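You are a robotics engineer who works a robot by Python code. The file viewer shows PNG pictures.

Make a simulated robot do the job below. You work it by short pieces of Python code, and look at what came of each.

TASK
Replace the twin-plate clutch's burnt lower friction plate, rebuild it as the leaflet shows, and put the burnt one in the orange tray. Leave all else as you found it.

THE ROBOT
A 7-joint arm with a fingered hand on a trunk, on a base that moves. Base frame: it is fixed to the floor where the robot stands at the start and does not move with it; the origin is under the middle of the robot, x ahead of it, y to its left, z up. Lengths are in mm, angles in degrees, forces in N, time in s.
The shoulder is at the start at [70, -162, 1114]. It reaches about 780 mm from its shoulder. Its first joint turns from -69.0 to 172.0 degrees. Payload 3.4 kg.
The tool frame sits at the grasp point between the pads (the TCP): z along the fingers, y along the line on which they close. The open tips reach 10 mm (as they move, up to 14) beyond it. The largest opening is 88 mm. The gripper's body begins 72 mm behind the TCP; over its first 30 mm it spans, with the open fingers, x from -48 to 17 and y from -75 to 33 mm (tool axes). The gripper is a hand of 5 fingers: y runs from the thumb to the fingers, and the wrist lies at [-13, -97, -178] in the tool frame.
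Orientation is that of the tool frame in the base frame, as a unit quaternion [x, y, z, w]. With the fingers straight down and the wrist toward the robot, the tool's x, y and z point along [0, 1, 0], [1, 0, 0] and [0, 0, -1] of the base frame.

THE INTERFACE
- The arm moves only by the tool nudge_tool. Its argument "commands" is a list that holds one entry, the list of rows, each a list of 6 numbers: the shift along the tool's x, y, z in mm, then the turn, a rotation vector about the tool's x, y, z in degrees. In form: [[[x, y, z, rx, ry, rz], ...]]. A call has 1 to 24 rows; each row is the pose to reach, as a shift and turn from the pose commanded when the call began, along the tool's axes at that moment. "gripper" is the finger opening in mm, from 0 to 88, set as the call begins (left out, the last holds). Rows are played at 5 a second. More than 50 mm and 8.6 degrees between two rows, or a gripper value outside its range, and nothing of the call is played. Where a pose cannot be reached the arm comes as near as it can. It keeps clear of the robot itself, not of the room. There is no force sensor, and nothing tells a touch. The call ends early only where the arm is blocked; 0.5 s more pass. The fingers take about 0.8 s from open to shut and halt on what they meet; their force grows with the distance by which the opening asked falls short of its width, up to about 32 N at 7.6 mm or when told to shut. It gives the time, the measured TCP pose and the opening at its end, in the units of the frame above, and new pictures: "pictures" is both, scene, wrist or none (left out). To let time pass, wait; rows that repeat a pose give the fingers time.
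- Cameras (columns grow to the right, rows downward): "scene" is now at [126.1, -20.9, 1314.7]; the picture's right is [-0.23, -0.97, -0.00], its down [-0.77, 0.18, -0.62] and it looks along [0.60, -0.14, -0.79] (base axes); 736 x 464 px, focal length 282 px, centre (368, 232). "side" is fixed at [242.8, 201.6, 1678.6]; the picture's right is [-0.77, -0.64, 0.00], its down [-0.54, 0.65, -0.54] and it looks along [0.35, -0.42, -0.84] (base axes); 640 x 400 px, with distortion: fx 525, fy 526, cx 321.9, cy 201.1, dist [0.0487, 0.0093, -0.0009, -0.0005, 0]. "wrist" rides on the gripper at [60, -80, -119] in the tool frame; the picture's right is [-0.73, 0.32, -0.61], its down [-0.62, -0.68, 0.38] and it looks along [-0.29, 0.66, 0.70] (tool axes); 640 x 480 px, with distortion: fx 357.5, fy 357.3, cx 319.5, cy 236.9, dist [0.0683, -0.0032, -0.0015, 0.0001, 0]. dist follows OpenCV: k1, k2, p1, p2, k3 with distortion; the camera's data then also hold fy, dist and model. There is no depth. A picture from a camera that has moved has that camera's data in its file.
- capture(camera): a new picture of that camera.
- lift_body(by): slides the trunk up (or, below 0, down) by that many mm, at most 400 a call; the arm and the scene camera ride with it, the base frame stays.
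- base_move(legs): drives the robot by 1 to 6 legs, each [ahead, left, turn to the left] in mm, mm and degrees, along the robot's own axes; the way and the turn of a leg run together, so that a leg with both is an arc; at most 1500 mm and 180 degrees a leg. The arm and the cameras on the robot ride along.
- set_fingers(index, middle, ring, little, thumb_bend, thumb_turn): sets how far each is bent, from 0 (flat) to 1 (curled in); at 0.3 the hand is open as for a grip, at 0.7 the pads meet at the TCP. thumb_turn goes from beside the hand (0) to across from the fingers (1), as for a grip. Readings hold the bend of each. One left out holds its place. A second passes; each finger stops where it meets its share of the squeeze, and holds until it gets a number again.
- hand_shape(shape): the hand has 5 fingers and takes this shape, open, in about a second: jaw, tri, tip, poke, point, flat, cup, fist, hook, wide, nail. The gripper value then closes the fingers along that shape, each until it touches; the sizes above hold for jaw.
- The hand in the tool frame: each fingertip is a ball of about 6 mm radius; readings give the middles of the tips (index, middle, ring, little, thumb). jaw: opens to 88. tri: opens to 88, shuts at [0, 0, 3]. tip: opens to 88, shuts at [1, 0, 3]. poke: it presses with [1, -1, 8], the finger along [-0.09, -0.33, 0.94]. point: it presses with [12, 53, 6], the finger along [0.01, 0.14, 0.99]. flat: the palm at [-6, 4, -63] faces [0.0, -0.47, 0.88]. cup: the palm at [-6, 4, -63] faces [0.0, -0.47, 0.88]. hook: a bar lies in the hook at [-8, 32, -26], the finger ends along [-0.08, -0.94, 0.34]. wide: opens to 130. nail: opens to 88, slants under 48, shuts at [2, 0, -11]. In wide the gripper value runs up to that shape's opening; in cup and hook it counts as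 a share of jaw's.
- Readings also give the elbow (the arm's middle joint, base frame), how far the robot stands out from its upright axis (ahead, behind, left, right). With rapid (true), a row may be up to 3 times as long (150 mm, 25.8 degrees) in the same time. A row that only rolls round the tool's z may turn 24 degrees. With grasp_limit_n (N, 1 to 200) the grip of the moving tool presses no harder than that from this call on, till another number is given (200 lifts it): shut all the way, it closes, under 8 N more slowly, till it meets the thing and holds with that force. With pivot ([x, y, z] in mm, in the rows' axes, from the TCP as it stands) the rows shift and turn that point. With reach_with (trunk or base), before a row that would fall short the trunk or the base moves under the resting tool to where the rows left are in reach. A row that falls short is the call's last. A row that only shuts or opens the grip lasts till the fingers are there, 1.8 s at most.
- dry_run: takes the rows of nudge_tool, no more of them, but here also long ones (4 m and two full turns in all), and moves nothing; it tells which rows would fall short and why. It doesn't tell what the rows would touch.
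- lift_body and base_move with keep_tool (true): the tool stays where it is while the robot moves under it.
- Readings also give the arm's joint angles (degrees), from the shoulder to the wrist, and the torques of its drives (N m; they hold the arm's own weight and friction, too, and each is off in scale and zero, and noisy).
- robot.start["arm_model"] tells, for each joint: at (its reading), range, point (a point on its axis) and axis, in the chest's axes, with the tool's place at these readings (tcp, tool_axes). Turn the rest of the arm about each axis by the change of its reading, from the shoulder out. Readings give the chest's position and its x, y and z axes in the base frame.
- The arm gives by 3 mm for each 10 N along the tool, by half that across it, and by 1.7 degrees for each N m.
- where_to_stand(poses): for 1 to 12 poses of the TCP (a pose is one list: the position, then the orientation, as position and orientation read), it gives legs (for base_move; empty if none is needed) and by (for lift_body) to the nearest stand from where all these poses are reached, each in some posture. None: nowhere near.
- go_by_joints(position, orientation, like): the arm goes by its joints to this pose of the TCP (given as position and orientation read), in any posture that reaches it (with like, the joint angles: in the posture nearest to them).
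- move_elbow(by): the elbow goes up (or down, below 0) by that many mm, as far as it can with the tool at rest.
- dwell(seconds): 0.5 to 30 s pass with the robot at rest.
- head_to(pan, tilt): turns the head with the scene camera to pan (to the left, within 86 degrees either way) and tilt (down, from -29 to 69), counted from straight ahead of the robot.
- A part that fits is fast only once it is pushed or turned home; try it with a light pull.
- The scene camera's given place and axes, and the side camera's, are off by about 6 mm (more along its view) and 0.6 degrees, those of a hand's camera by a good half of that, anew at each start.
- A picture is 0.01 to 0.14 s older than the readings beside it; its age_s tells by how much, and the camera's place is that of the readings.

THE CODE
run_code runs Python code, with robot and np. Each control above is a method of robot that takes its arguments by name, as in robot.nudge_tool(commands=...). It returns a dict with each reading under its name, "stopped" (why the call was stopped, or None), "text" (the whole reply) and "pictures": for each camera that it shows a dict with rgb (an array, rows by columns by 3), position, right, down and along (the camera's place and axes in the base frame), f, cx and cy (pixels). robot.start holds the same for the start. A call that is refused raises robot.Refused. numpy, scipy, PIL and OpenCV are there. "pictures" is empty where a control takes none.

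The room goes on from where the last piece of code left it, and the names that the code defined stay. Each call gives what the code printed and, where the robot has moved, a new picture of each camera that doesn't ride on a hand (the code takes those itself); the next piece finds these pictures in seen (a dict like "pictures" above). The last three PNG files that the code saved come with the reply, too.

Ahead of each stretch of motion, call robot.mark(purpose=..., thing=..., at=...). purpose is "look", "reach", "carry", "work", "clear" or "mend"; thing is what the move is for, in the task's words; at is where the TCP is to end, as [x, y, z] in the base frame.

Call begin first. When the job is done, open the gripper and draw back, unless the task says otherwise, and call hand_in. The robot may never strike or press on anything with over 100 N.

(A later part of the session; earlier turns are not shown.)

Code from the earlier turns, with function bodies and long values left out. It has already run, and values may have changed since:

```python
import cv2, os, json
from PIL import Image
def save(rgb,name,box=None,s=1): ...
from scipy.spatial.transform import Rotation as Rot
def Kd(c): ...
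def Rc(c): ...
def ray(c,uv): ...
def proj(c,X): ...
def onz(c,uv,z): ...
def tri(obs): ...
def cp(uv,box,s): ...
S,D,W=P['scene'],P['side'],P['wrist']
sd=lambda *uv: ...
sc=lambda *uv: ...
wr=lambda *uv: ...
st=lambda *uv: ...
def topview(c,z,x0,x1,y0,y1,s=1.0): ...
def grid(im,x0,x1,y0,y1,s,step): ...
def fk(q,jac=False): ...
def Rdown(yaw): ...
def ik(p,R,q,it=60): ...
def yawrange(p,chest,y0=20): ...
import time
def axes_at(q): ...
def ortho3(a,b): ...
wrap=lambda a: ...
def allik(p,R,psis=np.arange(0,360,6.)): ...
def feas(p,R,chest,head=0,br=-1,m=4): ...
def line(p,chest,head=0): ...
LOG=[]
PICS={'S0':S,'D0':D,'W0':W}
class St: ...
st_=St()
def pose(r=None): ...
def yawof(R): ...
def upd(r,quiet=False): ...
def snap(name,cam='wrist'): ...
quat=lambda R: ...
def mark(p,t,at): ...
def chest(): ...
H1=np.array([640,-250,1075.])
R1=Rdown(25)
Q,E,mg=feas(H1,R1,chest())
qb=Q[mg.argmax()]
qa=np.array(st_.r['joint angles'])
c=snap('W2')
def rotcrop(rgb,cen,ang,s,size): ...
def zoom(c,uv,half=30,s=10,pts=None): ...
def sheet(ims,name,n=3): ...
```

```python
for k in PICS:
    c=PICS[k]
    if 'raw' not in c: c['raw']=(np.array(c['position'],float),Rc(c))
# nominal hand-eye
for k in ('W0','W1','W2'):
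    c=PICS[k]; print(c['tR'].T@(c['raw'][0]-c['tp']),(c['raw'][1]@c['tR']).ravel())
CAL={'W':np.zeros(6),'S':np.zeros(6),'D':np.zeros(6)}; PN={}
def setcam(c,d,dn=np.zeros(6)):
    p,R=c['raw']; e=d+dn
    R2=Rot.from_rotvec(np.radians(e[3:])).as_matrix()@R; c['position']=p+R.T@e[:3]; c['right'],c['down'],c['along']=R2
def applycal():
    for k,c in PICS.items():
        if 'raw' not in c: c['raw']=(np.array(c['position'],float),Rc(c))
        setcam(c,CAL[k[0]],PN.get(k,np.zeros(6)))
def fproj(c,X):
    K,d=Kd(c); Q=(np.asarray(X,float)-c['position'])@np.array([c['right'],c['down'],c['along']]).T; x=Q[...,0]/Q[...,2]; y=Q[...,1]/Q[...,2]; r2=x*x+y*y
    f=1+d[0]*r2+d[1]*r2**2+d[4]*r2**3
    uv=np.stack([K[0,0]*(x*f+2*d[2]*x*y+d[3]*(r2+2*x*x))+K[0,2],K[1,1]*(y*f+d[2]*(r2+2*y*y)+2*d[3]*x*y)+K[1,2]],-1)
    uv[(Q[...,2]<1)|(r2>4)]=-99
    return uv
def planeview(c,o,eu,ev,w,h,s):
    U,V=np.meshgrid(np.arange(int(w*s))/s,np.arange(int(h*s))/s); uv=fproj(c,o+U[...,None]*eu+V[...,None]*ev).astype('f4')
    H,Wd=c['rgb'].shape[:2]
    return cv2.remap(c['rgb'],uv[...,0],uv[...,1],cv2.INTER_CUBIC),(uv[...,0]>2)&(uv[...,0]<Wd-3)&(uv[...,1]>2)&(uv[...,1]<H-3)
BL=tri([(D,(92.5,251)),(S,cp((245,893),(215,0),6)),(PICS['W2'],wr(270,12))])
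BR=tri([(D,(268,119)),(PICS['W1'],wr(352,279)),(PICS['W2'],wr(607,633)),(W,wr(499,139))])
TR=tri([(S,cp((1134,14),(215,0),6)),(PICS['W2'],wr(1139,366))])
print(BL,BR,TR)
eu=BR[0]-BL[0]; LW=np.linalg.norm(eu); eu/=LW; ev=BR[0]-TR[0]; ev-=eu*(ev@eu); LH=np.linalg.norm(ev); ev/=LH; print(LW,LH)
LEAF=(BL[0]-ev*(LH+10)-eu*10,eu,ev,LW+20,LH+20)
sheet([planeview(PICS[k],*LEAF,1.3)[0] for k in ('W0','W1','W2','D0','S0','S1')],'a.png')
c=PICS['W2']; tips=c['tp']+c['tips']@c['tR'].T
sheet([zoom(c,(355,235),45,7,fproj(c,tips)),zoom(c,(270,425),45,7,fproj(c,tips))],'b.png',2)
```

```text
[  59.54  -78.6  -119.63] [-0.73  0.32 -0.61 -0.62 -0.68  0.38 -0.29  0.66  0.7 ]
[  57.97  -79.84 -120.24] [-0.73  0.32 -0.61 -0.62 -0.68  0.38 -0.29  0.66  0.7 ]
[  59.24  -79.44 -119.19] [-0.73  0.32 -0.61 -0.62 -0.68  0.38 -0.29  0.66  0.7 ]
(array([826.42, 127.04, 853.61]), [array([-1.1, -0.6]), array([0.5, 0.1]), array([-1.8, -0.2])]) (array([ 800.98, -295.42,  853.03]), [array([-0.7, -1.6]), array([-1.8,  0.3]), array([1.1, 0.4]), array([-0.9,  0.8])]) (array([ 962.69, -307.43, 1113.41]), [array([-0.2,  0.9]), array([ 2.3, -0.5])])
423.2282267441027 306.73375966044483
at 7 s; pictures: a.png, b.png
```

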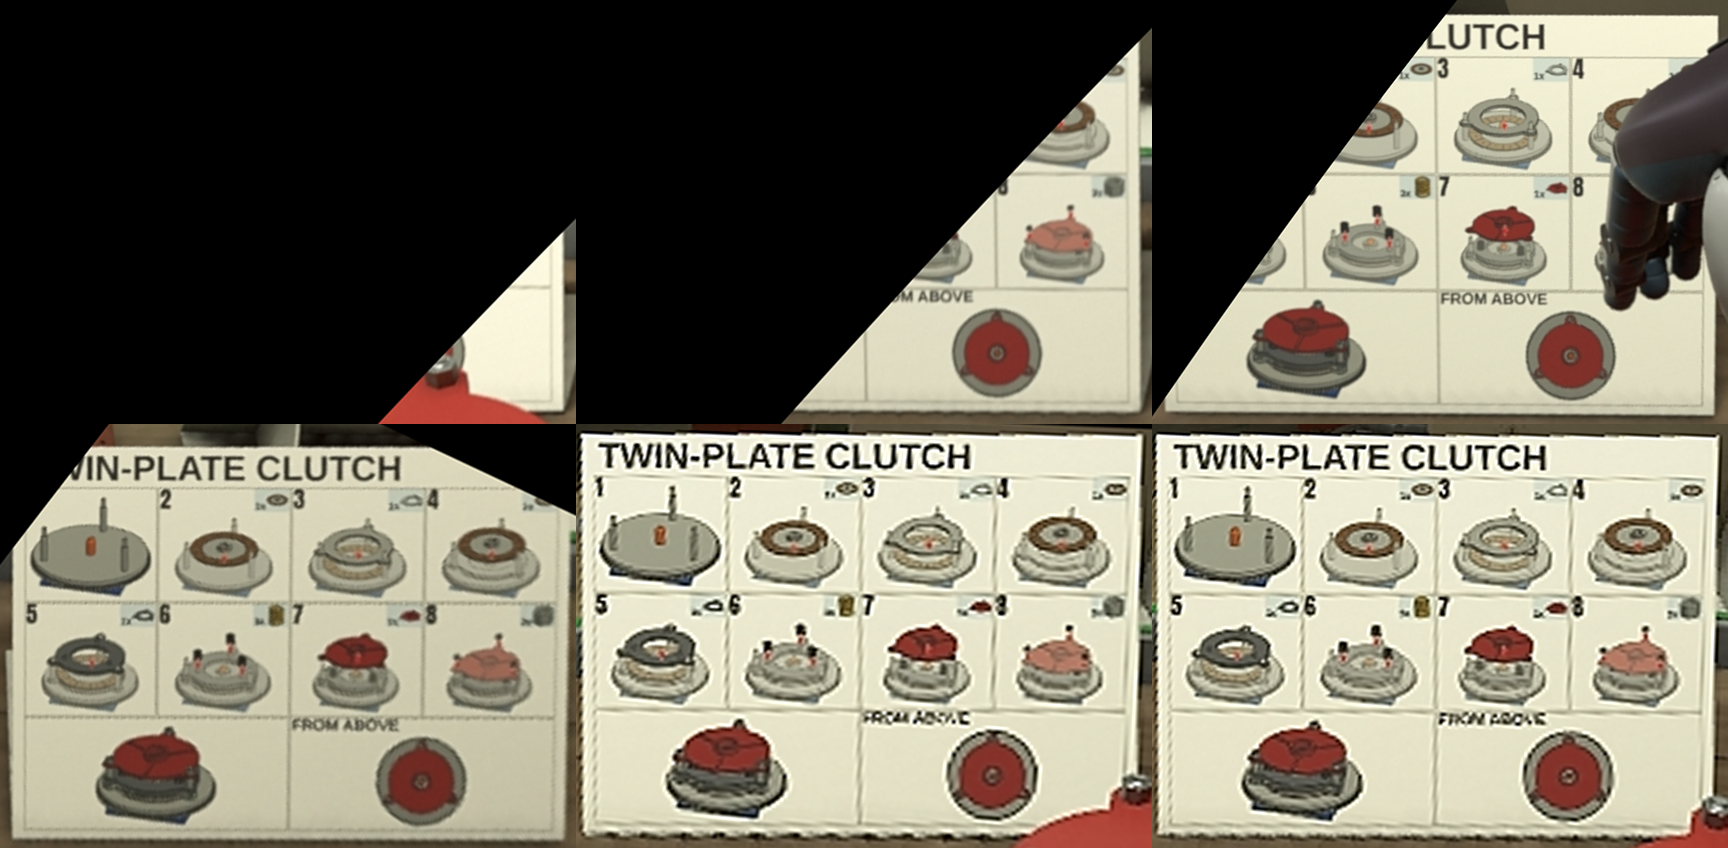

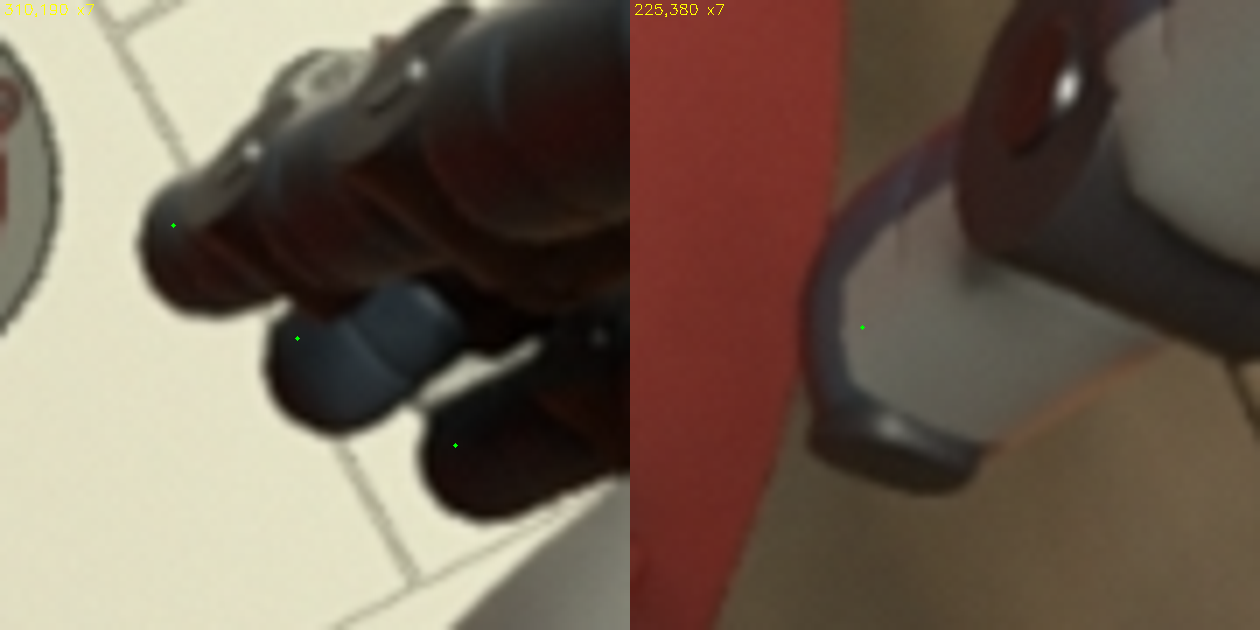

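```python
def handmask(k):
    c=PICS[k]; m=np.ones(c['rgb'].shape[:2],'u1')
    if k[0]=='W': cv2.fillPoly(m,[np.array([(318,225),(350,188),(430,155),(640,205),(640,480),(560,480),(460,370),(270,460),(235,430),(330,320),(350,275)])],0)
    return m
def gray(im,sig=0):
    g=cv2.cvtColor(im,cv2.COLOR_RGB2GRAY).astype('f4')
    return cv2.GaussianBlur(g,(0,0),sig) if sig else g
def pview(k,pl,s,ex=None):
    c=PICS[k]; im,ok=planeview(c,*pl,s)
    m=handmask(k)
    if ex is not None: m=m*ex(c)
    c2=dict(c); c2['rgb']=m*255; mm,_=planeview(c2,*pl,s)
    return im,ok&(mm>250)
def match_plane(pl,keys,s=1.,half=16,srch=14,nmax=60,thr=.8,ex=None,q=.03,sig=1.2):
    V={k:pview(k,pl,s,ex) for k in keys}; G={k:gray(V[k][0],sig) for k in keys}
    er=lambda m,n:cv2.erode(m.astype('u1'),np.ones((2*n+1,2*n+1),'u1'),borderValue=0,borderType=cv2.BORDER_CONSTANT)
    M={k:er(V[k][1],half+1) for k in keys}; tracks=[]; taken=np.ones_like(M[keys[0]])
    for ref in keys[:-1]:
        cs=cv2.goodFeaturesToTrack(G[ref],nmax,q,half*1.3,mask=M[ref]*taken,blockSize=9)
        if cs is None: continue
        for u,v in cs.reshape(-1,2).astype(int):
            T=G[ref][v-half:v+half+1,u-half:u+half+1]; tr={ref:np.array([u,v],float)}
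            for k in keys:
                if k==ref or not M[k][v,u]: continue
                u0,v0=max(0,u-half-srch),max(0,v-half-srch); I=G[k][v0:v+half+srch+1,u0:u+half+srch+1]
                R=cv2.matchTemplate(I,T,cv2.TM_CCOEFF_NORMED); _,mx,_,(a,b)=cv2.minMaxLoc(R)
                if mx<thr or a in(0,R.shape[1]-1) or b in (0,R.shape[0]-1): continue
                N=R[b-1:b+2,a-1:a+2]; g=np.array([N[1,2]-N[1,0],N[2,1]-N[0,1]])/2; hxy=(N[2,2]+N[0,0]-N[0,2]-N[2,0])/4
                Hs=np.array([[N[1,2]+N[1,0]-2*mx,hxy],[hxy,N[2,1]+N[0,1]-2*mx]]); w=np.linalg.eigvalsh(-Hs)
                if w[0]<.12*w[1]: continue
                uv=np.array([u0+a+half,v0+b+half])-np.linalg.solve(Hs,g)
                if M[k][int(uv[1]),int(uv[0])]: tr[k]=uv
            if len(tr)>1:
                cv2.circle(taken,(int(u),int(v)),int(half*1.3),0,-1)
                tracks.append({k:fproj(PICS[k],(pl[0]+uv[0]/s*pl[1]+uv[1]/s*pl[2])[None])[0] for k,uv in tr.items()})
    return tracks
def cyl(cx,cy,r,z0,z1):
    a=np.linspace(0,2*np.pi,24); return np.vstack([np.c_[cx+r*np.cos(a),cy+r*np.sin(a),np.full(24,z)] for z in (z0,z1)])
def exmask(bodies):
    def f(c):
        m=np.ones(c['rgb'].shape[:2],'u1')
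        for B in bodies:
            Q=(B-c['position'])@Rc(c).T; Q[:,2]=np.maximum(Q[:,2],10); uv=np.clip(Q[:,:2]/Q[:,2:]*c['f']+[c['cx'],c['cy']],-3000,3000)
            cv2.fillConvexPoly(m,cv2.convexHull(uv.astype('i4')),0)
        return m
    return f
CLB=np.vstack([cyl(579,-233,145,855,900),cyl(579,-233,125,900,980)])
TRB=np.array([[x,y,z] for x,y in ((862,-455),(612,-430),(583,-672),(832,-698)) for z in (855,886)],float)
LFB=np.array([BL[0],BR[0],TR[0],TR[0]+BL[0]-BR[0],BR[0]+[130,-10,0]])
TAB=(np.array([1040,420,856.]),np.array([0,-1.,0]),np.array([-1.,0,0]),1280,690)
keys=['W2','W1','W0','D0','S0','S1','S2']
TL=match_plane(LEAF,keys,1.3,16,16,60,.8,exmask([CLB]))
TT=match_plane(TAB,keys,1.,16,14,80,.85,exmask([CLB,TRB,LFB]),q=.002,sig=1.5)
print(len(TL),len(TT),{k:(sum(k in t for t in TL),sum(k in t for t in TT)) for k in keys})
z12=lambda u,v,b,col=0,row=0:cp((u-480*col,v-480*row),b,12)
hexA2=[z12(u,v,(237,282)) for u,v in ((266,72),(392,173),(394,313),(270,402),(140,292),(140,142))]
hexA1=[z12(u,v,(94,83),1) for u,v in ((680,134),(788,184),(828,270),(748,313),(640,262),(606,177))]
hexB1=[z12(u,v,(46,214),2) for u,v in ((1168,120),(1310,163),(1356,262),(1246,346),(1100,310),(1056,203))]
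hexB0=[z12(u,v,(175,98),0,1) for u,v in ((220,584),(334,644),(388,748),(308,805),(190,748),(138,640))]
TM=[{'W2':np.mean(hexA2,0),'W1':np.mean(hexA1,0),'D0':z12(1205,714,(270,103),2,1)},{'W1':np.mean(hexB1,0),'W0':np.mean(hexB0,0),'D0':sd(913,259)},
 {'D0':np.array((268,119.)),'W1':wr(352,279),'W2':wr(607,633),'W0':wr(499,139)},
 {'D0':sd(561,331),'S0':sc(595,320),'W0':wr(311,38)},{'D0':sd(466,642),'S0':sc(268,497)}]
TIPS=[('W2',PICS['W2']['tips'][i],cp(uv,(310,190),7)) for i,uv in enumerate(((208,248),(335,367),(490,453)))]
CAMT=np.array([60,-80,-119.]);
print(np.mean([PICS[k]['tR'].T@(PICS[k]['raw'][0]-PICS[k]['tp']) for k in ('W0','W1','W2')],0))
from scipy.sparse import lil_matrix
def BA(tracks,tipw=1/1.5,verbose=True,flat=()):
    ks=sorted({k for t in tracks for k in t}); mv=[k for k in ks if k[0]!='D']
    applycal(); X0=np.array([tri([(PICS[k],uv) for k,uv in t.items()])[0] for t in tracks])
    ob={k:([i for i,t in enumerate(tracks) if k in t],np.array([t[k] for t in tracks if k in t])) for k in ks}
    n0=18+6*len(mv); x0=np.r_[CAL['W'],CAL['S'],CAL['D'],np.concatenate([PN.get(k,np.zeros(6)) for k in mv]),X0.ravel()]
    def un(x):
        CAL['W'],CAL['S'],CAL['D']=x[:6].copy(),x[6:12].copy(),x[12:18].copy()
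        for i,k in enumerate(mv): PN[k]=x[18+6*i:24+6*i].copy()
        for k in ks: setcam(PICS[k],CAL[k[0]],PN.get(k,np.zeros(6)))
        return x[n0:].reshape(-1,3)
    rob=lambda e:e*np.sqrt(2*np.log1p(.5*(e**2).sum(1,keepdims=True)/2)*2/((e**2).sum(1,keepdims=True)+1e-12))
    def res(x):
        X=un(x); r=[rob((fproj(PICS[k],X[ob[k][0]])-ob[k][1])/.3).ravel() for k in ks]
        r+=[x[:6]/np.r_[[2.5]*3,[.3]*3],x[6:18]/np.tile(np.r_[[5]*3,[.5]*3],2),x[18:n0]/np.tile(np.r_[[.5]*3,[.08]*3],len(mv))]
        cc=dict(PICS['W2']); cc['raw']=(CAMT,CAMR); setcam(cc,CAL['W'])
        r.append(((fproj(cc,np.array([t[1] for t in TIPS]))-np.array([t[2] for t in TIPS]))*tipw).ravel())
        return np.concatenate(r)
    m=len(res(x0)); Sp=lil_matrix((m,len(x0)),dtype=int); row=0
    for k in ks:
        o='WSD'.index(k[0])*6
        for i in ob[k][0]:
            Sp[row:row+2,o:o+6]=1; Sp[row:row+2,n0+3*i:n0+3*i+3]=1
            if k in mv: j=18+6*mv.index(k); Sp[row:row+2,j:j+6]=1
            row+=2
    for j in range(n0): Sp[row+j,j]=1
    Sp[row+n0:,:6]=1
    from scipy.optimize._numdiff import approx_derivative,group_columns
    Sp=Sp.tocsc(); gr=group_columns(Sp); x=x0.copy(); lam=1e-3
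    for it in range(25):
        r=res(x); J=approx_derivative(res,x,method='2-point',abs_step=1e-4,f0=r,sparsity=(Sp,gr)); A=(J.T@J).toarray(); g=J.T@r
        while True:
            dx=-np.linalg.solve(A+lam*np.eye(len(x)),g); r2=res(x+dx)
            if r2@r2<r@r or lam>1e4: break
            lam*=5
        x+=dx; lam/=5
        if r@r-r2@r2<.02: break
    X=un(x); applycal(); sg=np.sqrt(np.diag(np.linalg.inv(A+1e-6*np.eye(len(x)))))
    if verbose:
        print('it',it,'cost',r2@r2,m); print({k:round(float(np.median(np.linalg.norm(fproj(PICS[k],X[ob[k][0]])-ob[k][1],axis=1))),2) for k in ks})
        for i,k in enumerate('WSD'): print(k,CAL[k],'+-',sg[6*i:6*i+6])
        print('tips',res(x)[-2*len(TIPS):]/tipw)
    return X,sg[n0:].reshape(-1,3)
CAMR=Rot.from_matrix([PICS[k]['raw'][1]@PICS[k]['tR'] for k in ('W0','W1','W2')]).mean().as_matrix(); CAMT=np.array([59.5,-79.6,-119.3])
t=time.time(); X,sg=BA(TM+TL+TT); print(X[:5],sg[:5],time.time()-t); print(PN)
Xt=X[len(TM)+len(TL):]; print(np.round(Xt[np.argsort(Xt[:,1])],1).tolist())
```

```text
165 163 {'W2': (72, 26), 'W1': (24, 71), 'W0': (1, 82), 'D0': (149, 95), 'S0': (159, 81), 'S1': (158, 93), 'S2': (156, 112)}
[  58.91  -79.29 -119.68]
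it 21 cost 457.4210846338842 2648
{'D0': 0.07, 'S0': 0.07, 'S1': 0.06, 'S2': 0.07, 'W0': 0.14, 'W1': 0.13, 'W2': 0.06}
W [-2.02 -0.93 -1.88 -0.02  0.23  0.21] +- [0.64 0.54 1.9  0.11 0.12 0.12]
S [ 3.05  1.44  5.24 -0.    0.06  0.19] +- [1.06 1.18 1.66 0.12 0.12 0.12]
D [ 2.04 -4.05  2.89  0.28  0.12  0.15] +- [1.68 1.75 1.71 0.12 0.11 0.11]
tips [ 0.29 -0.53 -0.49 -1.48 -0.48  1.36]
[[ 681.74 -240.83  971.29]
 [ 517.31 -318.68  970.24]
 [ 796.87 -291.52  854.23]
 [ 576.14 -231.71  974.03]
 [ 532.27 -137.35  970.64]] [[1.85 0.76 1.82]
 [1.62 0.78 1.75]
 [2.22 0.97 2.1 ]
 [1.72 0.76 1.71]
 [1.75 0.97 2.02]] 3.6980419158935547
{'S0': array([ 0.06, -0.03, -0.08,  0.01, -0.  ,  0.  ]), 'S1': array([-0.14,  0.06,  0.13, -0.01,  0.01,  0.  ]), 'S2': array([ 0.12, -0.01,  0.01,  0.01, -0.  , -0.  ]), 'W0': array([ 0.3 ,  0.47, -0.3 ,  0.02,  0.  ,  0.07]), 'W1': array([-0.66, -0.22,  0.05,  0.02,  0.05, -0.04]), 'W2': array([ 0.41, -0.14,  0.17, -0.03, -0.05, -0.01])}
[[427.1, -837.1, 849.3], [482.9, -826.2, 847.7], [551.9, -805.4, 848.4], [465.2, -805.3, 848.3], [432.5, -795.8, 845.8], [509.1, -785.8, 847.9], [559.9, -771.1, 847.2], [434.2, -767.5, 848.6], [1025.3, -767.3, 849.3], [639.9, -765.6, 847.9], [411.8, -758.2, 848.8], [985.8, -757.8, 857.2], [747.4, -756.0, 848.9], [974.2, -746.6, 853.1], [403.3, -736.8, 848.7], [1027.7, -733.3, 849.0], [978.5, -724.4, 855.4], [398.0, -706.4, 849.5], [997.6, -704.0, 853.7], [1007.2, -682.4, 852.5], [990.5, -680.3, 846.2], [998.3, -617.5, 858.8], [977.5, -611.2, 854.7], [993.0, -602.7, 853.6], [943.3, -601.7, 849.0], [974.5, -600.0, 847.5], [437.7, -596.5, 848.0], [473.0, -595.1, 848.7], [569.0, -589.9, 848.5], [929.8, -582.2, 849.0], [1012.6, -579.5, 851.5], [485.4, -577.6, 848.3], [983.0, -575.7, 847.6], [509.6, -574.8, 848.2], [991.3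, -572.6, 851.8], [950.1, -567.7, 849.2], [465.4, -563.9, 849.5], [445.0, -556.0, 849.4], [578.1, -554.8, 847.7], [994.2, -554.0, 851.2], [488.2, -550.1, 850.5], [965.6, -549.9, 851.4], [414.1, -548.4, 848.9], [914.1, -546.3, 849.2], [938.1, -535.9, 850.6], [1008.2, -532.1, 849.8], [573.7, -526.1, 848.5], [975.2, -525.4, 850.1], [477.6, -522.4, 848.1], [934.6, -515.6, 849.1], [1000.6, -513.7, 848.4], [464.8, -509.6, 848.1], [580.4, -504.6, 848.5], [969.8, -499.8, 850.2], [532.1, -497.5, 849.3], [491.5, -490.2, 847.4], [415.1, -479.3, 844.9], [1005.3, -478.5, 849.1], [456.4, -477.3, 846.0], [939.6, -476.5, 849.5], [523.3, -472.4, 848.5], [962.7, -469.9, 849.6], [986.7, -457.0, 850.1], [922.0, -452.4, 849.0], [415.0, -445.9, 851.8], [1028.6, -434.9, 848.8], [527.5, -434.9, 846.6], [989.4, -433.8, 848.9], [459.5, -433.0, 847.2], [968.7, -427.1, 848.8], [584.4, -423.8, 846.6], [841.6, -420.8, 850.9], [794.5, -416.8, 847.8], [1021.4, -412.7, 849.3], [429.6, -410.6, 847.8], [690.1, -409.6, 848.7], [812.2, -403.4, 848.2], [938.0, -403.1, 848.2], [773.0, -401.5, 849.3], [980.1, -398.2, 849.3], [590.9, -397.7, 846.0], [653.6, -394.5, 849.4], [459.3, -394.2, 848.1], [516.2, -392.8, 847.8], [837.1, -390.1, 848.9], [1024.0, -390.0, 849.3], [790.4, -388.3, 848.7], [698.1, -385.4, 848.5], [902.4, -382.9, 849.1], [442.1, -382.3, 846.6], [481.1, -368.5, 845.5], [787.5, -366.0, 848.4], [1012.2, -358.9, 848.1], [934.0, -357.1, 849.7], [814.2, -356.9, 849.3], [837.7, -356.0, 848.6], [980.7, -355.8, 849.4], [447.3, -355.5, 847.0], [888.0, -354.5, 847.2], [960.6, -344.2, 849.4], [1013.1, -336.6, 849.3], [936.2, -333.9, 848.7], [863.7, -332.3, 848.8], [973.7, -329.8, 849.2], [887.6, -326.9, 848.8], [388.2, -320.3, 872.7], [393.9, -280.5, 857.0], [411.0, -177.0, 833.6], [788.3, -78.7, 849.3],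 [664.9, -69.5, 854.1], [620.9, -68.4, 854.2], [694.2, -67.7, 849.4], [587.4, -60.1, 854.3], [644.4, -59.9, 853.6], [514.7, -54.6, 849.4], [791.0, -45.7, 848.6], [626.0, -45.5, 853.7], [660.4, -44.0, 854.7], [573.9, -43.5, 853.4], [716.2, -37.3, 855.0], [597.1, -31.7, 853.5], [688.9, -28.1, 852.9], [578.4, -3.1, 853.4], [727.5, -2.6, 854.3], [499.6, -1.5, 848.8], [633.1, 0.2, 857.2], [549.3, 0.9, 853.1], [703.5, 1.7, 853.6], [797.1, 8.7, 848.3], [717.4, 19.4, 854.7], [622.5, 19.5, 858.9], [647.9, 23.4, 861.5], [576.8, 32.2, 854.4], [702.4, 35.8, 853.8], [556.4, 36.9, 854.2], [638.1, 38.9, 860.8], [726.3, 43.7, 854.2], [573.1, 53.1, 853.8], [706.3, 57.9, 853.9], [454.5, 61.3, 850.6], [593.0, 61.9, 854.0], [688.2, 63.2, 851.0], [481.7, 64.8, 848.0], [565.7, 76.2, 854.1], [730.7, 77.9, 849.5], [623.4, 79.8, 850.9], [704.1, 79.9, 854.0], [656.9, 80.1, 851.7], [678.1, 84.4, 853.1], [582.6, 88.2, 854.1], [696.3, 96.8, 854.4], [661.3, 101.8, 854.0], [604.5, 103.3, 851.4], [504.1, 118.1, 847.0], [636.4, 173.4, 849.8], [948.3, 176.6, 850.9], [894.7, 199.4, 850.6], [804.2, 200.8, 850.1], [477.3, 221.7, 849.0], [1019.5, 291.4, 850.8], [499.9, 305.7, 849.5], [524.5, 394.0, 849.4], [802.0, 397.8, 849.4]]
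at 7 s; pictures: none, as the robot has not moved
```

```python
def hexinfo(c,uvs,z):
    Pn=onz(c,np.array(uvs),z); m=Pn.mean(0); d=Pn-m; a=np.arctan2(d[:,1],d[:,0]); r=np.linalg.norm(d,axis=1).mean()
    return m,'AF %.1f'%(r*np.sqrt(3)),'flat normal %.1f'%((np.degrees(np.angle(np.exp(6j*a).mean())/6)+30)%60)
print(hexinfo(PICS['W2'],hexA2,971),hexinfo(PICS['W1'],hexA1,971)); print(hexinfo(PICS['W1'],hexB1,970.5),hexinfo(PICS['W0'],hexB0,970.5))
def height(c,uvtop,ztop,uvbot):
    p=onz(c,uvtop,ztop); zs=np.arange(ztop-60,ztop,.1); e=np.linalg.norm(fproj(c,np.c_[np.full(len(zs),p[0]),np.full(len(zs),p[1]),zs])-uvbot,axis=1); return ztop-zs[e.argmin()],e.min()
print(height(PICS['W2'],hexA2[4],971,z12(50,342,(237,282))),height(PICS['W0'],hexB0[3],970.5,z12(262,876,(175,98),0,1)))
def rows_for(p0,R0_,poses): return [np.r_[R0_.T@(p-p0),np.degrees(Rot.from_matrix(R0_.T@R).as_rotvec())].round(3).tolist() for p,R in poses]
def interp(p0,R0_,wps,step=40,astep=8,rstep=20):
    out=[]
    for w in wps:
        p,R=np.array(w[0],float),w[1]; s=w[2] if len(w)>2 else step
        rv=np.degrees(Rot.from_matrix(R0_.T@R).as_rotvec()); d=np.linalg.norm(p-p0)
        a=rstep if (d<3 and np.linalg.norm(rv[:2])<1.5 and False) else astep
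        n=max(1,int(np.ceil(max(d/s,np.linalg.norm(rv)/a)-1e-6)))
        for i in range(1,n+1): out.append((p0+(p-p0)*i/n,R0_@Rot.from_rotvec(np.radians(rv)*i/n).as_matrix()))
        p0,R0_=p,R
    return out
st_.cmd=(H1.copy(),R1.copy())
def play(poses,quiet=False,**kw):
    for i in range(0,len(poses),24):
        ch=poses[i:i+24]; rows=rows_for(*st_.cmd,ch)
        r=upd(robot.nudge_tool(commands=[rows],**kw),quiet); kw.pop('gripper',None)
        st_.cmd=(ch[-1][0].copy(),ch[-1][1].copy()); p,R=pose()
        e=p-st_.cmd[0]; ea=np.degrees(Rot.from_matrix(R@st_.cmd[1].T).as_rotvec())
        if not quiet: print('   err',e,ea)
        if r['stopped'] or np.linalg.norm(e)>6: print('!!',r['text']); raise RuntimeError('stopped/short')
    return r
def go(wps,step=40,astep=8,**kw): return play(interp(*st_.cmd,wps,step,astep),**kw)
def dry(wps,step=40,astep=8):
    ps=interp(*st_.cmd,wps,step,astep)
    if len(ps)>24: ps=[ps[i] for i in np.linspace(0,len(ps)-1,24).astype(int)]
    r=robot.dry_run(commands=[rows_for(*st_.cmd,ps)]); return r['text']
NA=np.array([681.7,-240.8,971.]);NB=np.array([517.3,-318.7,970.6]);NC=np.array([532.3,-137.4,970.6])
print(dry([(NA+[0,0,30],Rdown(-40)),(NA,Rdown(-40)),(NA,Rdown(90))]))
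```

```text
(array([ 682.09, -240.92,  971.  ]), 'AF 16.8', 'flat normal 25.3') (array([ 681.96, -240.69,  971.  ]), 'AF 17.3', 'flat normal 26.2')
(array([ 517.29, -318.76,  970.5 ]), 'AF 17.1', 'flat normal 26.1') (array([ 517.31, -318.86,  970.5 ]), 'AF 17.4', 'flat normal 26.5')
(np.float64(11.499999999988972), np.float64(0.19366538888001533)) (np.float64(9.799999999988586), np.float64(0.1437389666648823))
every row is in reach
fingertips at the last pose, as now bent (base frame): [[677.0, -192.0, 969.0], [691.0, -191.0, 968.0], [705.0, -191.0, 971.0], [718.0, -193.0, 987.0], [682.0, -291.0, 970.0]]
at 7 s; pictures: scene, side
```

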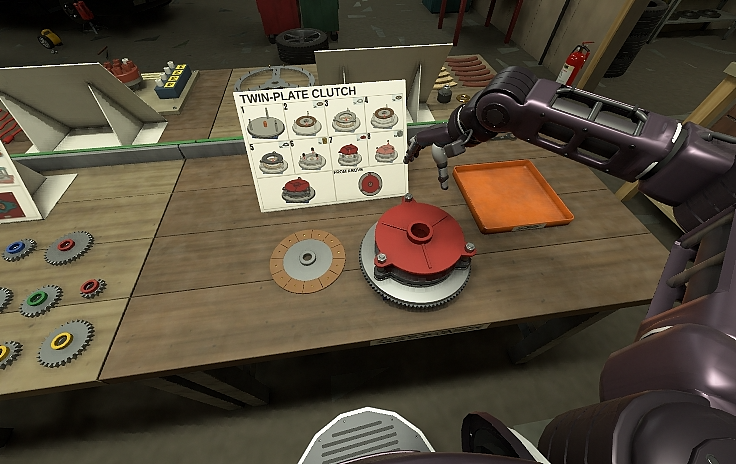

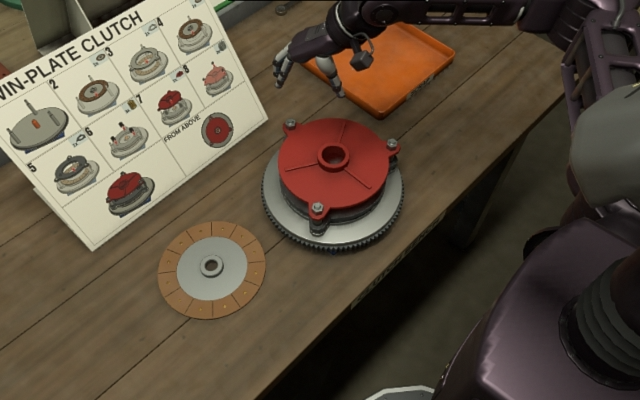

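```python
mark('reach','nut',NA)
r=upd(robot.hand_shape(shape='tri')); print(r['fingertips'])
r=go([(NA+[0,0,26],Rdown(-34))],gripper=32); print(r['fingertips'],r['bend'])
c=snap('W3'); save(c['rgb'],'a.png',None,2)
applycal(); print(fproj(c,NA[None]))
```

```text
t=8.2 p [ 639.2 -250.3 1074.6] yaw 24.9 z-ax [ 0.1  -0.06] gap 86.3 q [88.9, 65.1, -86.4, 106.0, 78.7, -57.3, 19.2]  
[[7.3, 49.1, 2.4], [-7.2, 49.6, 3.2], [-20.6, -7.2, -43.9], [-31.1, -7.1, -47.4], [-0.2, -49.8, 1.6]]
t=11.1 p [ 683.1 -241.3  997.1] yaw -33.8 z-ax [ 0.16 -0.05] gap 29.2 q [88.3, 46.2, -100.7, 99.3, 48.9, -79.3, 95.1]  
   err [ 1.4 -0.5  0.1] [-0.05 -0.15  0.21]
[[6.8, 21.0, 3.9], [-6.6, 21.0, 2.4], [-20.4, -5.4, -45.8], [-29.8, -6.3, -52.0], [0.5, -21.5, 2.9]] [0.55, 0.55, 0.95, 0.96, 0.57, 1.0]
[[283.63 320.23]]
at 11 s; pictures: scene, side, a.png
```

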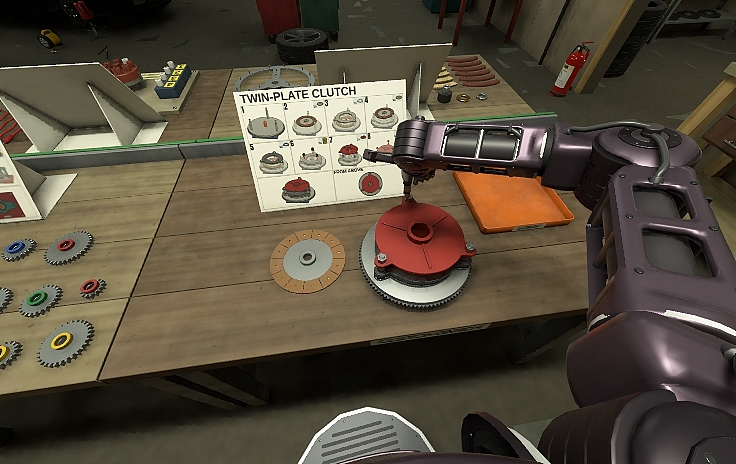

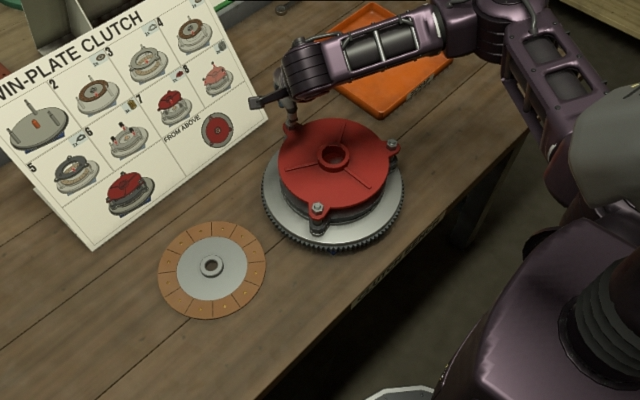

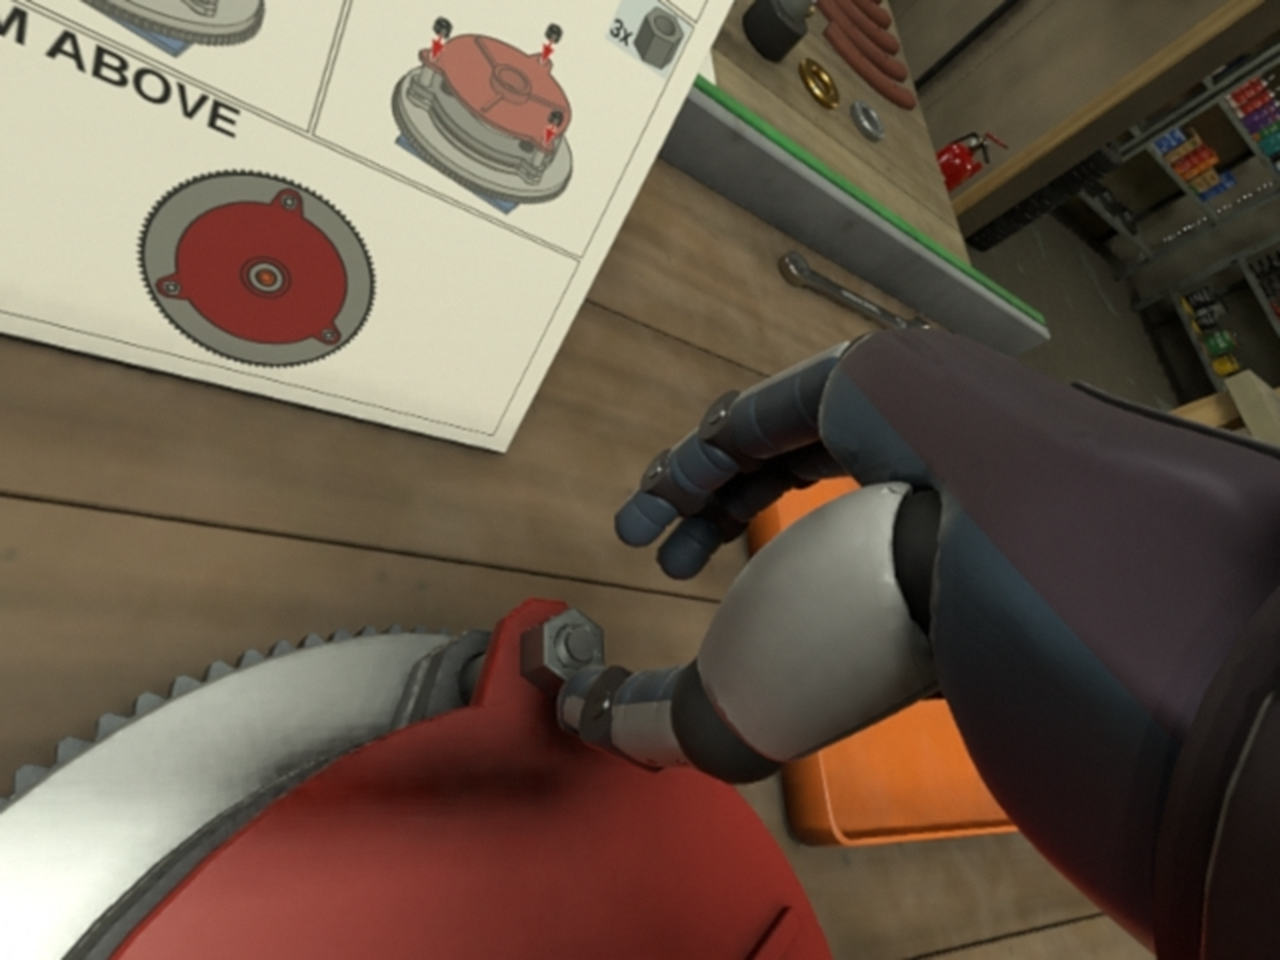

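```python
def handmask(k):
    c=PICS[k]; m=np.ones(c['rgb'].shape[:2],'u1')
    if k[0]=='W':
        cv2.fillPoly(m,[np.array([(318,225),(350,188),(430,155),(640,205),(640,480),(560,480),(460,370),(270,460),(235,430),(330,320),(350,275)])],0)
        if k not in('W0','W1','W2'): cv2.fillPoly(m,[np.array([(350,188),(295,245),(268,340),(275,385),(380,410),(460,370)])],0)
    return m
c=PICS['W3']; tips=c['tp']+c['tips']@c['tR'].T
sheet([zoom(c,(284,322),30,10,fproj(c,np.array([NA,NA-[0,0,10]]))),zoom(c,(332,268),30,10,fproj(c,tips))],'a.png',2)
TAB=(np.array([1040,420,848.6]),np.array([0,-1.,0]),np.array([-1.,0,0]),1280,690)
Xl=X[len(TM):len(TM)+len(TL)]; m=np.median(Xl,0); n=np.cross(eu,ev); g=abs((Xl-m)@n-np.median((Xl-m)@n))<4
for _ in range(2):
    m=Xl[g].mean(0); n=np.linalg.svd(Xl[g]-m)[2][2]; g=abs((Xl-m)@n)<1.5
eu2=eu-n*(eu@n); eu2/=np.linalg.norm(eu2); ev2=ev-n*(ev@n)-eu2*(ev@eu2); ev2/=np.linalg.norm(ev2); o=LEAF[0]-n*((LEAF[0]-m)@n); LEAF=(o,eu2,ev2,LW+20,LH+20); print(eu2,g.mean())
keys=['W3','W2','W1','W0','D0','S0','S2']
TL=match_plane(LEAF,keys,1.3,16,7,50,.8,exmask([CLB])); TT=match_plane(TAB,keys,1.,16,6,60,.85,exmask([CLB,TRB,LFB]),q=.002,sig=1.5)
print(len(TL),len(TT),{k:(sum(k in t for t in TL),sum(k in t for t in TT)) for k in keys})
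```

```text
[-0.06 -1.    0.  ] 0.9878787878787879
136 125 {'W3': (16, 24), 'W2': (59, 23), 'W1': (21, 56), 'W0': (0, 63), 'D0': (123, 80), 'S0': (130, 64), 'S2': (132, 89)}
at 11 s; pictures: a.png
```

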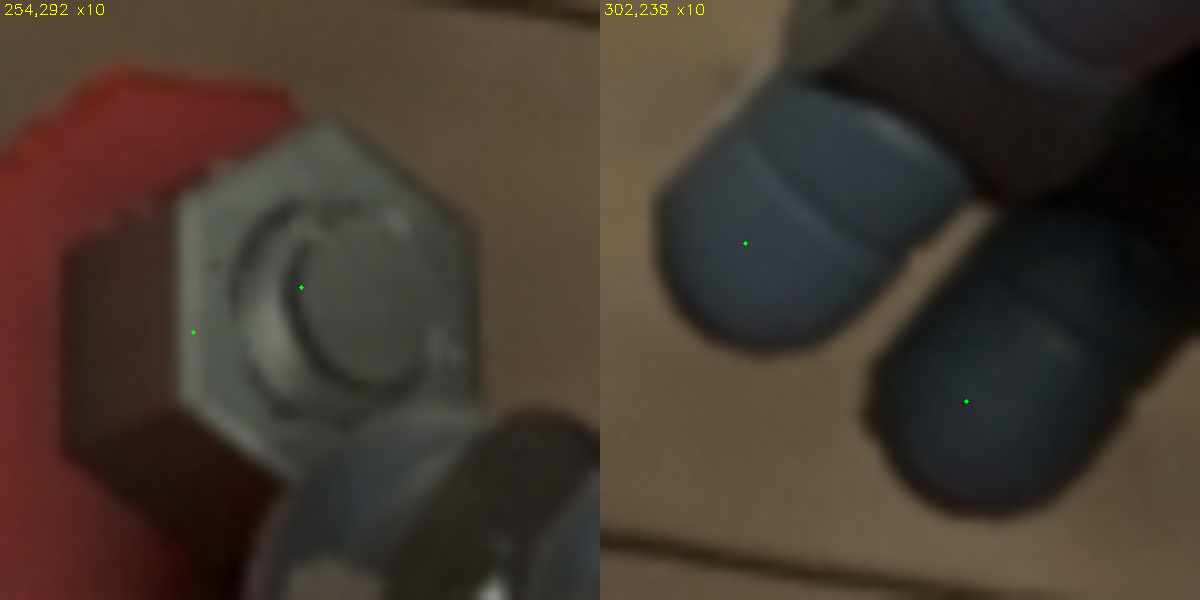

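```python
TM[0]['W3']=cp((326,307),(254,292),10)
TIPS+=[('W3',PICS['W3']['tips'][i],cp(uv,(302,238),10)) for i,uv in enumerate(((171,240),(386,399)))]
X,sg=BA(TM+TL+TT); print(X[:5],sg[:5]); print(PN)
Xt=X[len(TM)+len(TL):]; print(np.median(Xt[:,2]))
print(height(PICS['W3'],cp((178,402),(254,292),10),X[0,2],cp((62,452),(254,292),10)))
```

```text
it 24 cost 282.12271911009844 1856
{'D0': 0.05, 'S0': 0.06, 'S2': 0.07, 'W0': 0.11, 'W1': 0.11, 'W2': 0.04, 'W3': 0.06}
W [-2.69 -1.15 -3.85  0.14  0.19  0.29] +- [0.43 0.41 1.01 0.08 0.09 0.1 ]
S [ 2.76  2.25  4.02  0.04 -0.06  0.25] +- [1.11 1.11 1.4  0.1  0.11 0.11]
D [ 1.78 -2.53  2.48  0.22 -0.01  0.2 ] +- [1.55 1.48 1.72 0.09 0.09 0.09]
tips [ 1.1  -0.94  0.09 -2.05 -0.16  0.66 -0.91  0.87 -0.56  0.68]
[[ 679.87 -241.02  971.56]
 [ 515.3  -318.68  971.03]
 [ 794.53 -292.08  854.56]
 [ 574.05 -231.87  974.53]
 [ 530.32 -137.57  971.02]] [[0.68 0.61 0.88]
 [0.78 0.63 1.02]
 [1.13 0.76 1.33]
 [0.88 0.65 1.  ]
 [1.16 0.91 1.54]]
{'S0': array([ 0.01,  0.01, -0.09, -0.  , -0.01,  0.  ]), 'S1': array([-0.14,  0.06,  0.13, -0.01,  0.01,  0.  ]), 'S2': array([0.02, 0.02, 0.13, 0.  , 0.  , 0.  ]), 'W0': array([ 0.4 ,  0.58, -0.35,  0.01, -0.03,  0.09]), 'W1': array([-0.77, -0.19,  0.15, -0.01,  0.03, -0.04]), 'W2': array([ 0.2 , -0.04,  0.35, -0.02,  0.01, -0.02]), 'W3': array([ 0.18, -0.28, -0.26,  0.04, -0.  , -0.01])}
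850.0567921625368
(np.float64(11.099999999988881), np.float64(0.45812714996891224))
at 11 s; pictures: none, as the robot has not moved
```

```python
NA,NB,NC=X[0].copy(),X[1].copy(),X[4].copy(); ZT=850.
def toolcam():
    cc=dict(PICS['W2']); cc['raw']=(CAMT,CAMR); setcam(cc,CAL['W']); return cc
def campose(c):
    tc=toolcam(); R=Rc(c).T@Rc(tc); return c['position']-R@tc['position'],R
def snap(name,cam='wrist'):
    r=robot.capture(camera=cam); c=r['pictures'][cam]; c['tp'],c['tR']=pose(); c['tips']=np.array(st_.r['fingertips']); c['cmd']=st_.cmd; PICS[name]=c; applycal(); return c
pt,Rt=campose(PICS['W3']); print(pt,pt-st_.cmd[0],np.degrees(Rot.from_matrix(Rt@st_.cmd[1].T).as_rotvec()))
off=pt-st_.cmd[0]
G=np.array([NA[0],NA[1],971.8])-off
mark('reach','nut',G)
r=go([(G+[0,0,10],Rdown(-34)),(G,Rdown(-34))],step=16); print(r['fingertips'])
c0=snap('W4')
r=go([(G,Rdown(-34))],gripper=0); print(r['fingertips'],r['joint torques'])
c1=snap('W5')
sheet([zoom(c,(310,310),60,5) for c in (c0,c1)],'a.png',2)
```

```text
[ 682.22 -241.1   997.89] [ 0.52 -0.3   0.89] [ 0.   -0.18  0.13]
t=12.1 p [ 680.1 -240.4  971.5] yaw -33.9 z-ax [0.1  0.05] gap 29.5 q [88.8, 45.0, -107.4, 98.5, 47.6, -74.7, 99.6]  
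   err [0.75 0.32 0.59] [ 0.05 -0.1   0.05]
[[6.8, 21.0, 3.9], [-6.6, 21.0, 2.4], [-20.4, -5.4, -45.8], [-29.8, -6.3, -52.0], [0.5, -21.5, 2.9]]
t=13.5 p [ 679.9 -239.5  972. ] yaw -33.8 z-ax [0.1  0.05] gap 0.9 q [88.8, 44.9, -107.3, 98.5, 47.5, -74.8, 99.7]  
   err [0.55 1.22 1.09] [ 0.05 -0.1   0.21]
[[8.2, 3.8, 4.4], [-6.4, 9.9, 3.7], [-21.0, -5.8, -46.6], [-29.8, -6.3, -52.0], [-0.2, -7.8, 3.0]] [9.25, 0.6, 0.05, -0.4, -0.12, -0.66, -0.13]
at 13 s; pictures: scene, side, a.png
```

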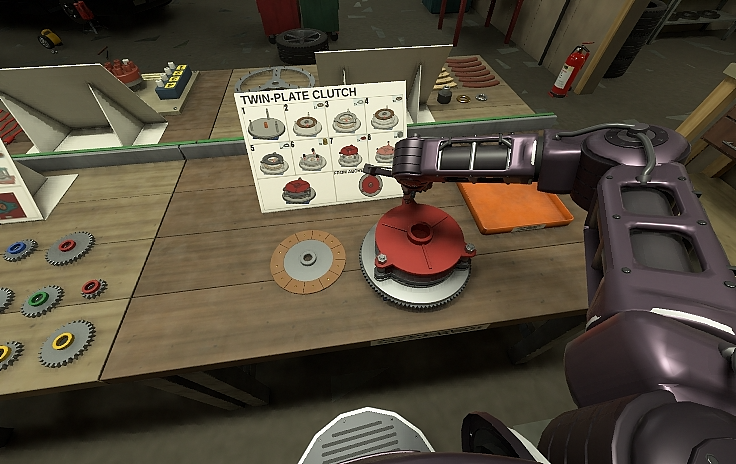

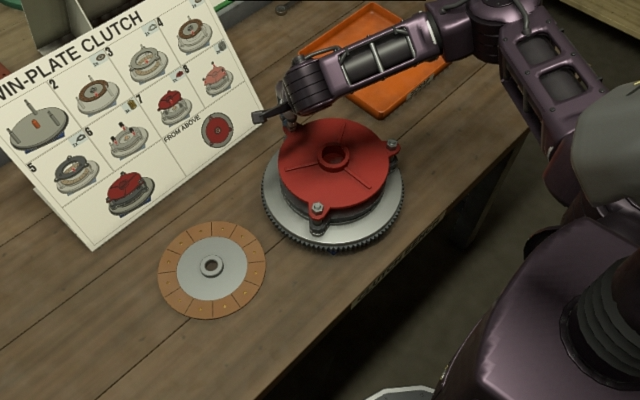

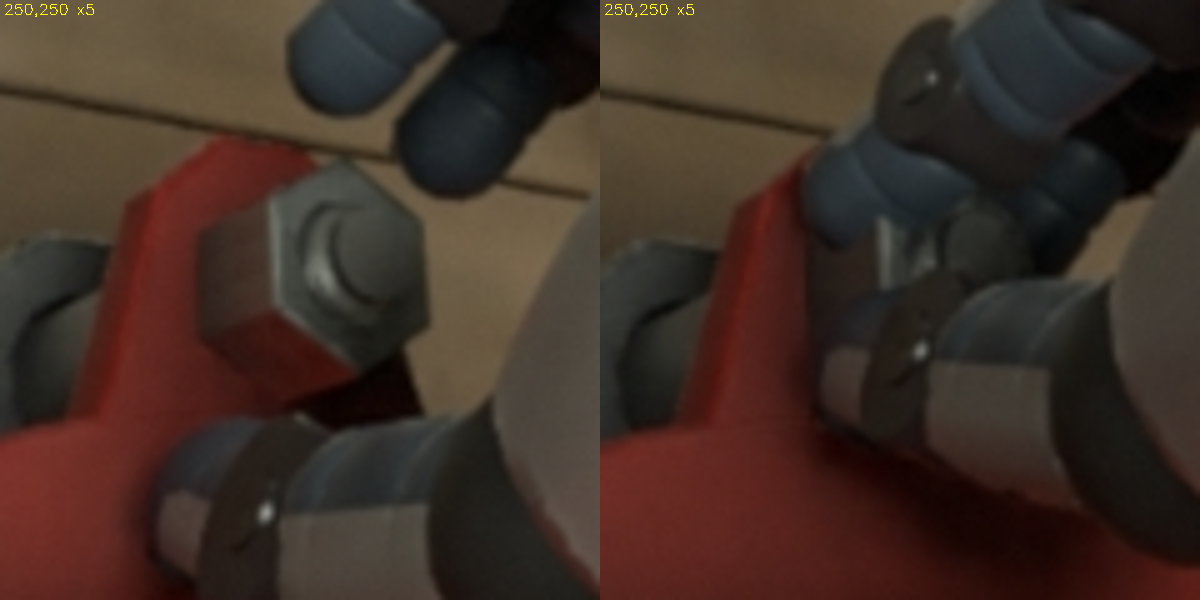

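```python
def tipsw(c):
    p,R=campose(c); return p+c['tips']@R.T
def hexpts(cen,z,fn,af=17.):
    a=np.radians(fn+30+60*np.arange(6)); r=af/np.sqrt(3); return np.c_[cen[0]+r*np.cos(a),cen[1]+r*np.sin(a),np.full(6,z)]
ov=lambda c:fproj(c,np.vstack([tipsw(c)[[0,1,4]],hexpts(NA,NA[2],26),hexpts(NA,NA[2]-11,26)]))
br=lambda im,g=.6:np.clip(255*(im/255.)**g,0,255).astype('u1')
sheet([br(zoom(c,(318,305),40,10,ov(c))) for c in (c0,c1)],'a.png',2)
print(tipsw(c0),tipsw(c1),campose(c0)[0],campose(c1)[0]); print(LOG[-2]['joint torques'],LOG[-1]['joint torques'],LOG[-1]['bend'])
save(br(c1['rgb']),'b.png',None,2)
sheet([br(zoom(seen['side'],(290,118),25,14)),br(zoom(seen['scene'],(410,195),25,14))],'c.png',2)
```

```text
[[ 699.85 -247.75  967.81]
 [ 692.38 -258.88  969.3 ]
 [ 662.7  -255.61 1017.46]
 [ 656.71 -262.92 1023.65]
 [ 661.04 -229.3   968.75]] [[ 686.78 -234.87  967.51]
 [ 683.72 -250.4   968.19]
 [ 662.31 -253.77 1018.39]
 [ 656.97 -260.8  1023.77]
 [ 672.46 -235.39  968.84]] [ 678.62 -241.7   971.68] [ 679.04 -239.57  971.87]
[9.81, -0.91, 0.96, -0.23, -0.29, -0.03, 0.0] [9.25, 0.6, 0.05, -0.4, -0.12, -0.66, -0.13] [0.69, 0.66, 0.95, 0.96, 0.69, 1.0]
at 13 s; pictures: a.png, b.png, c.png
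```

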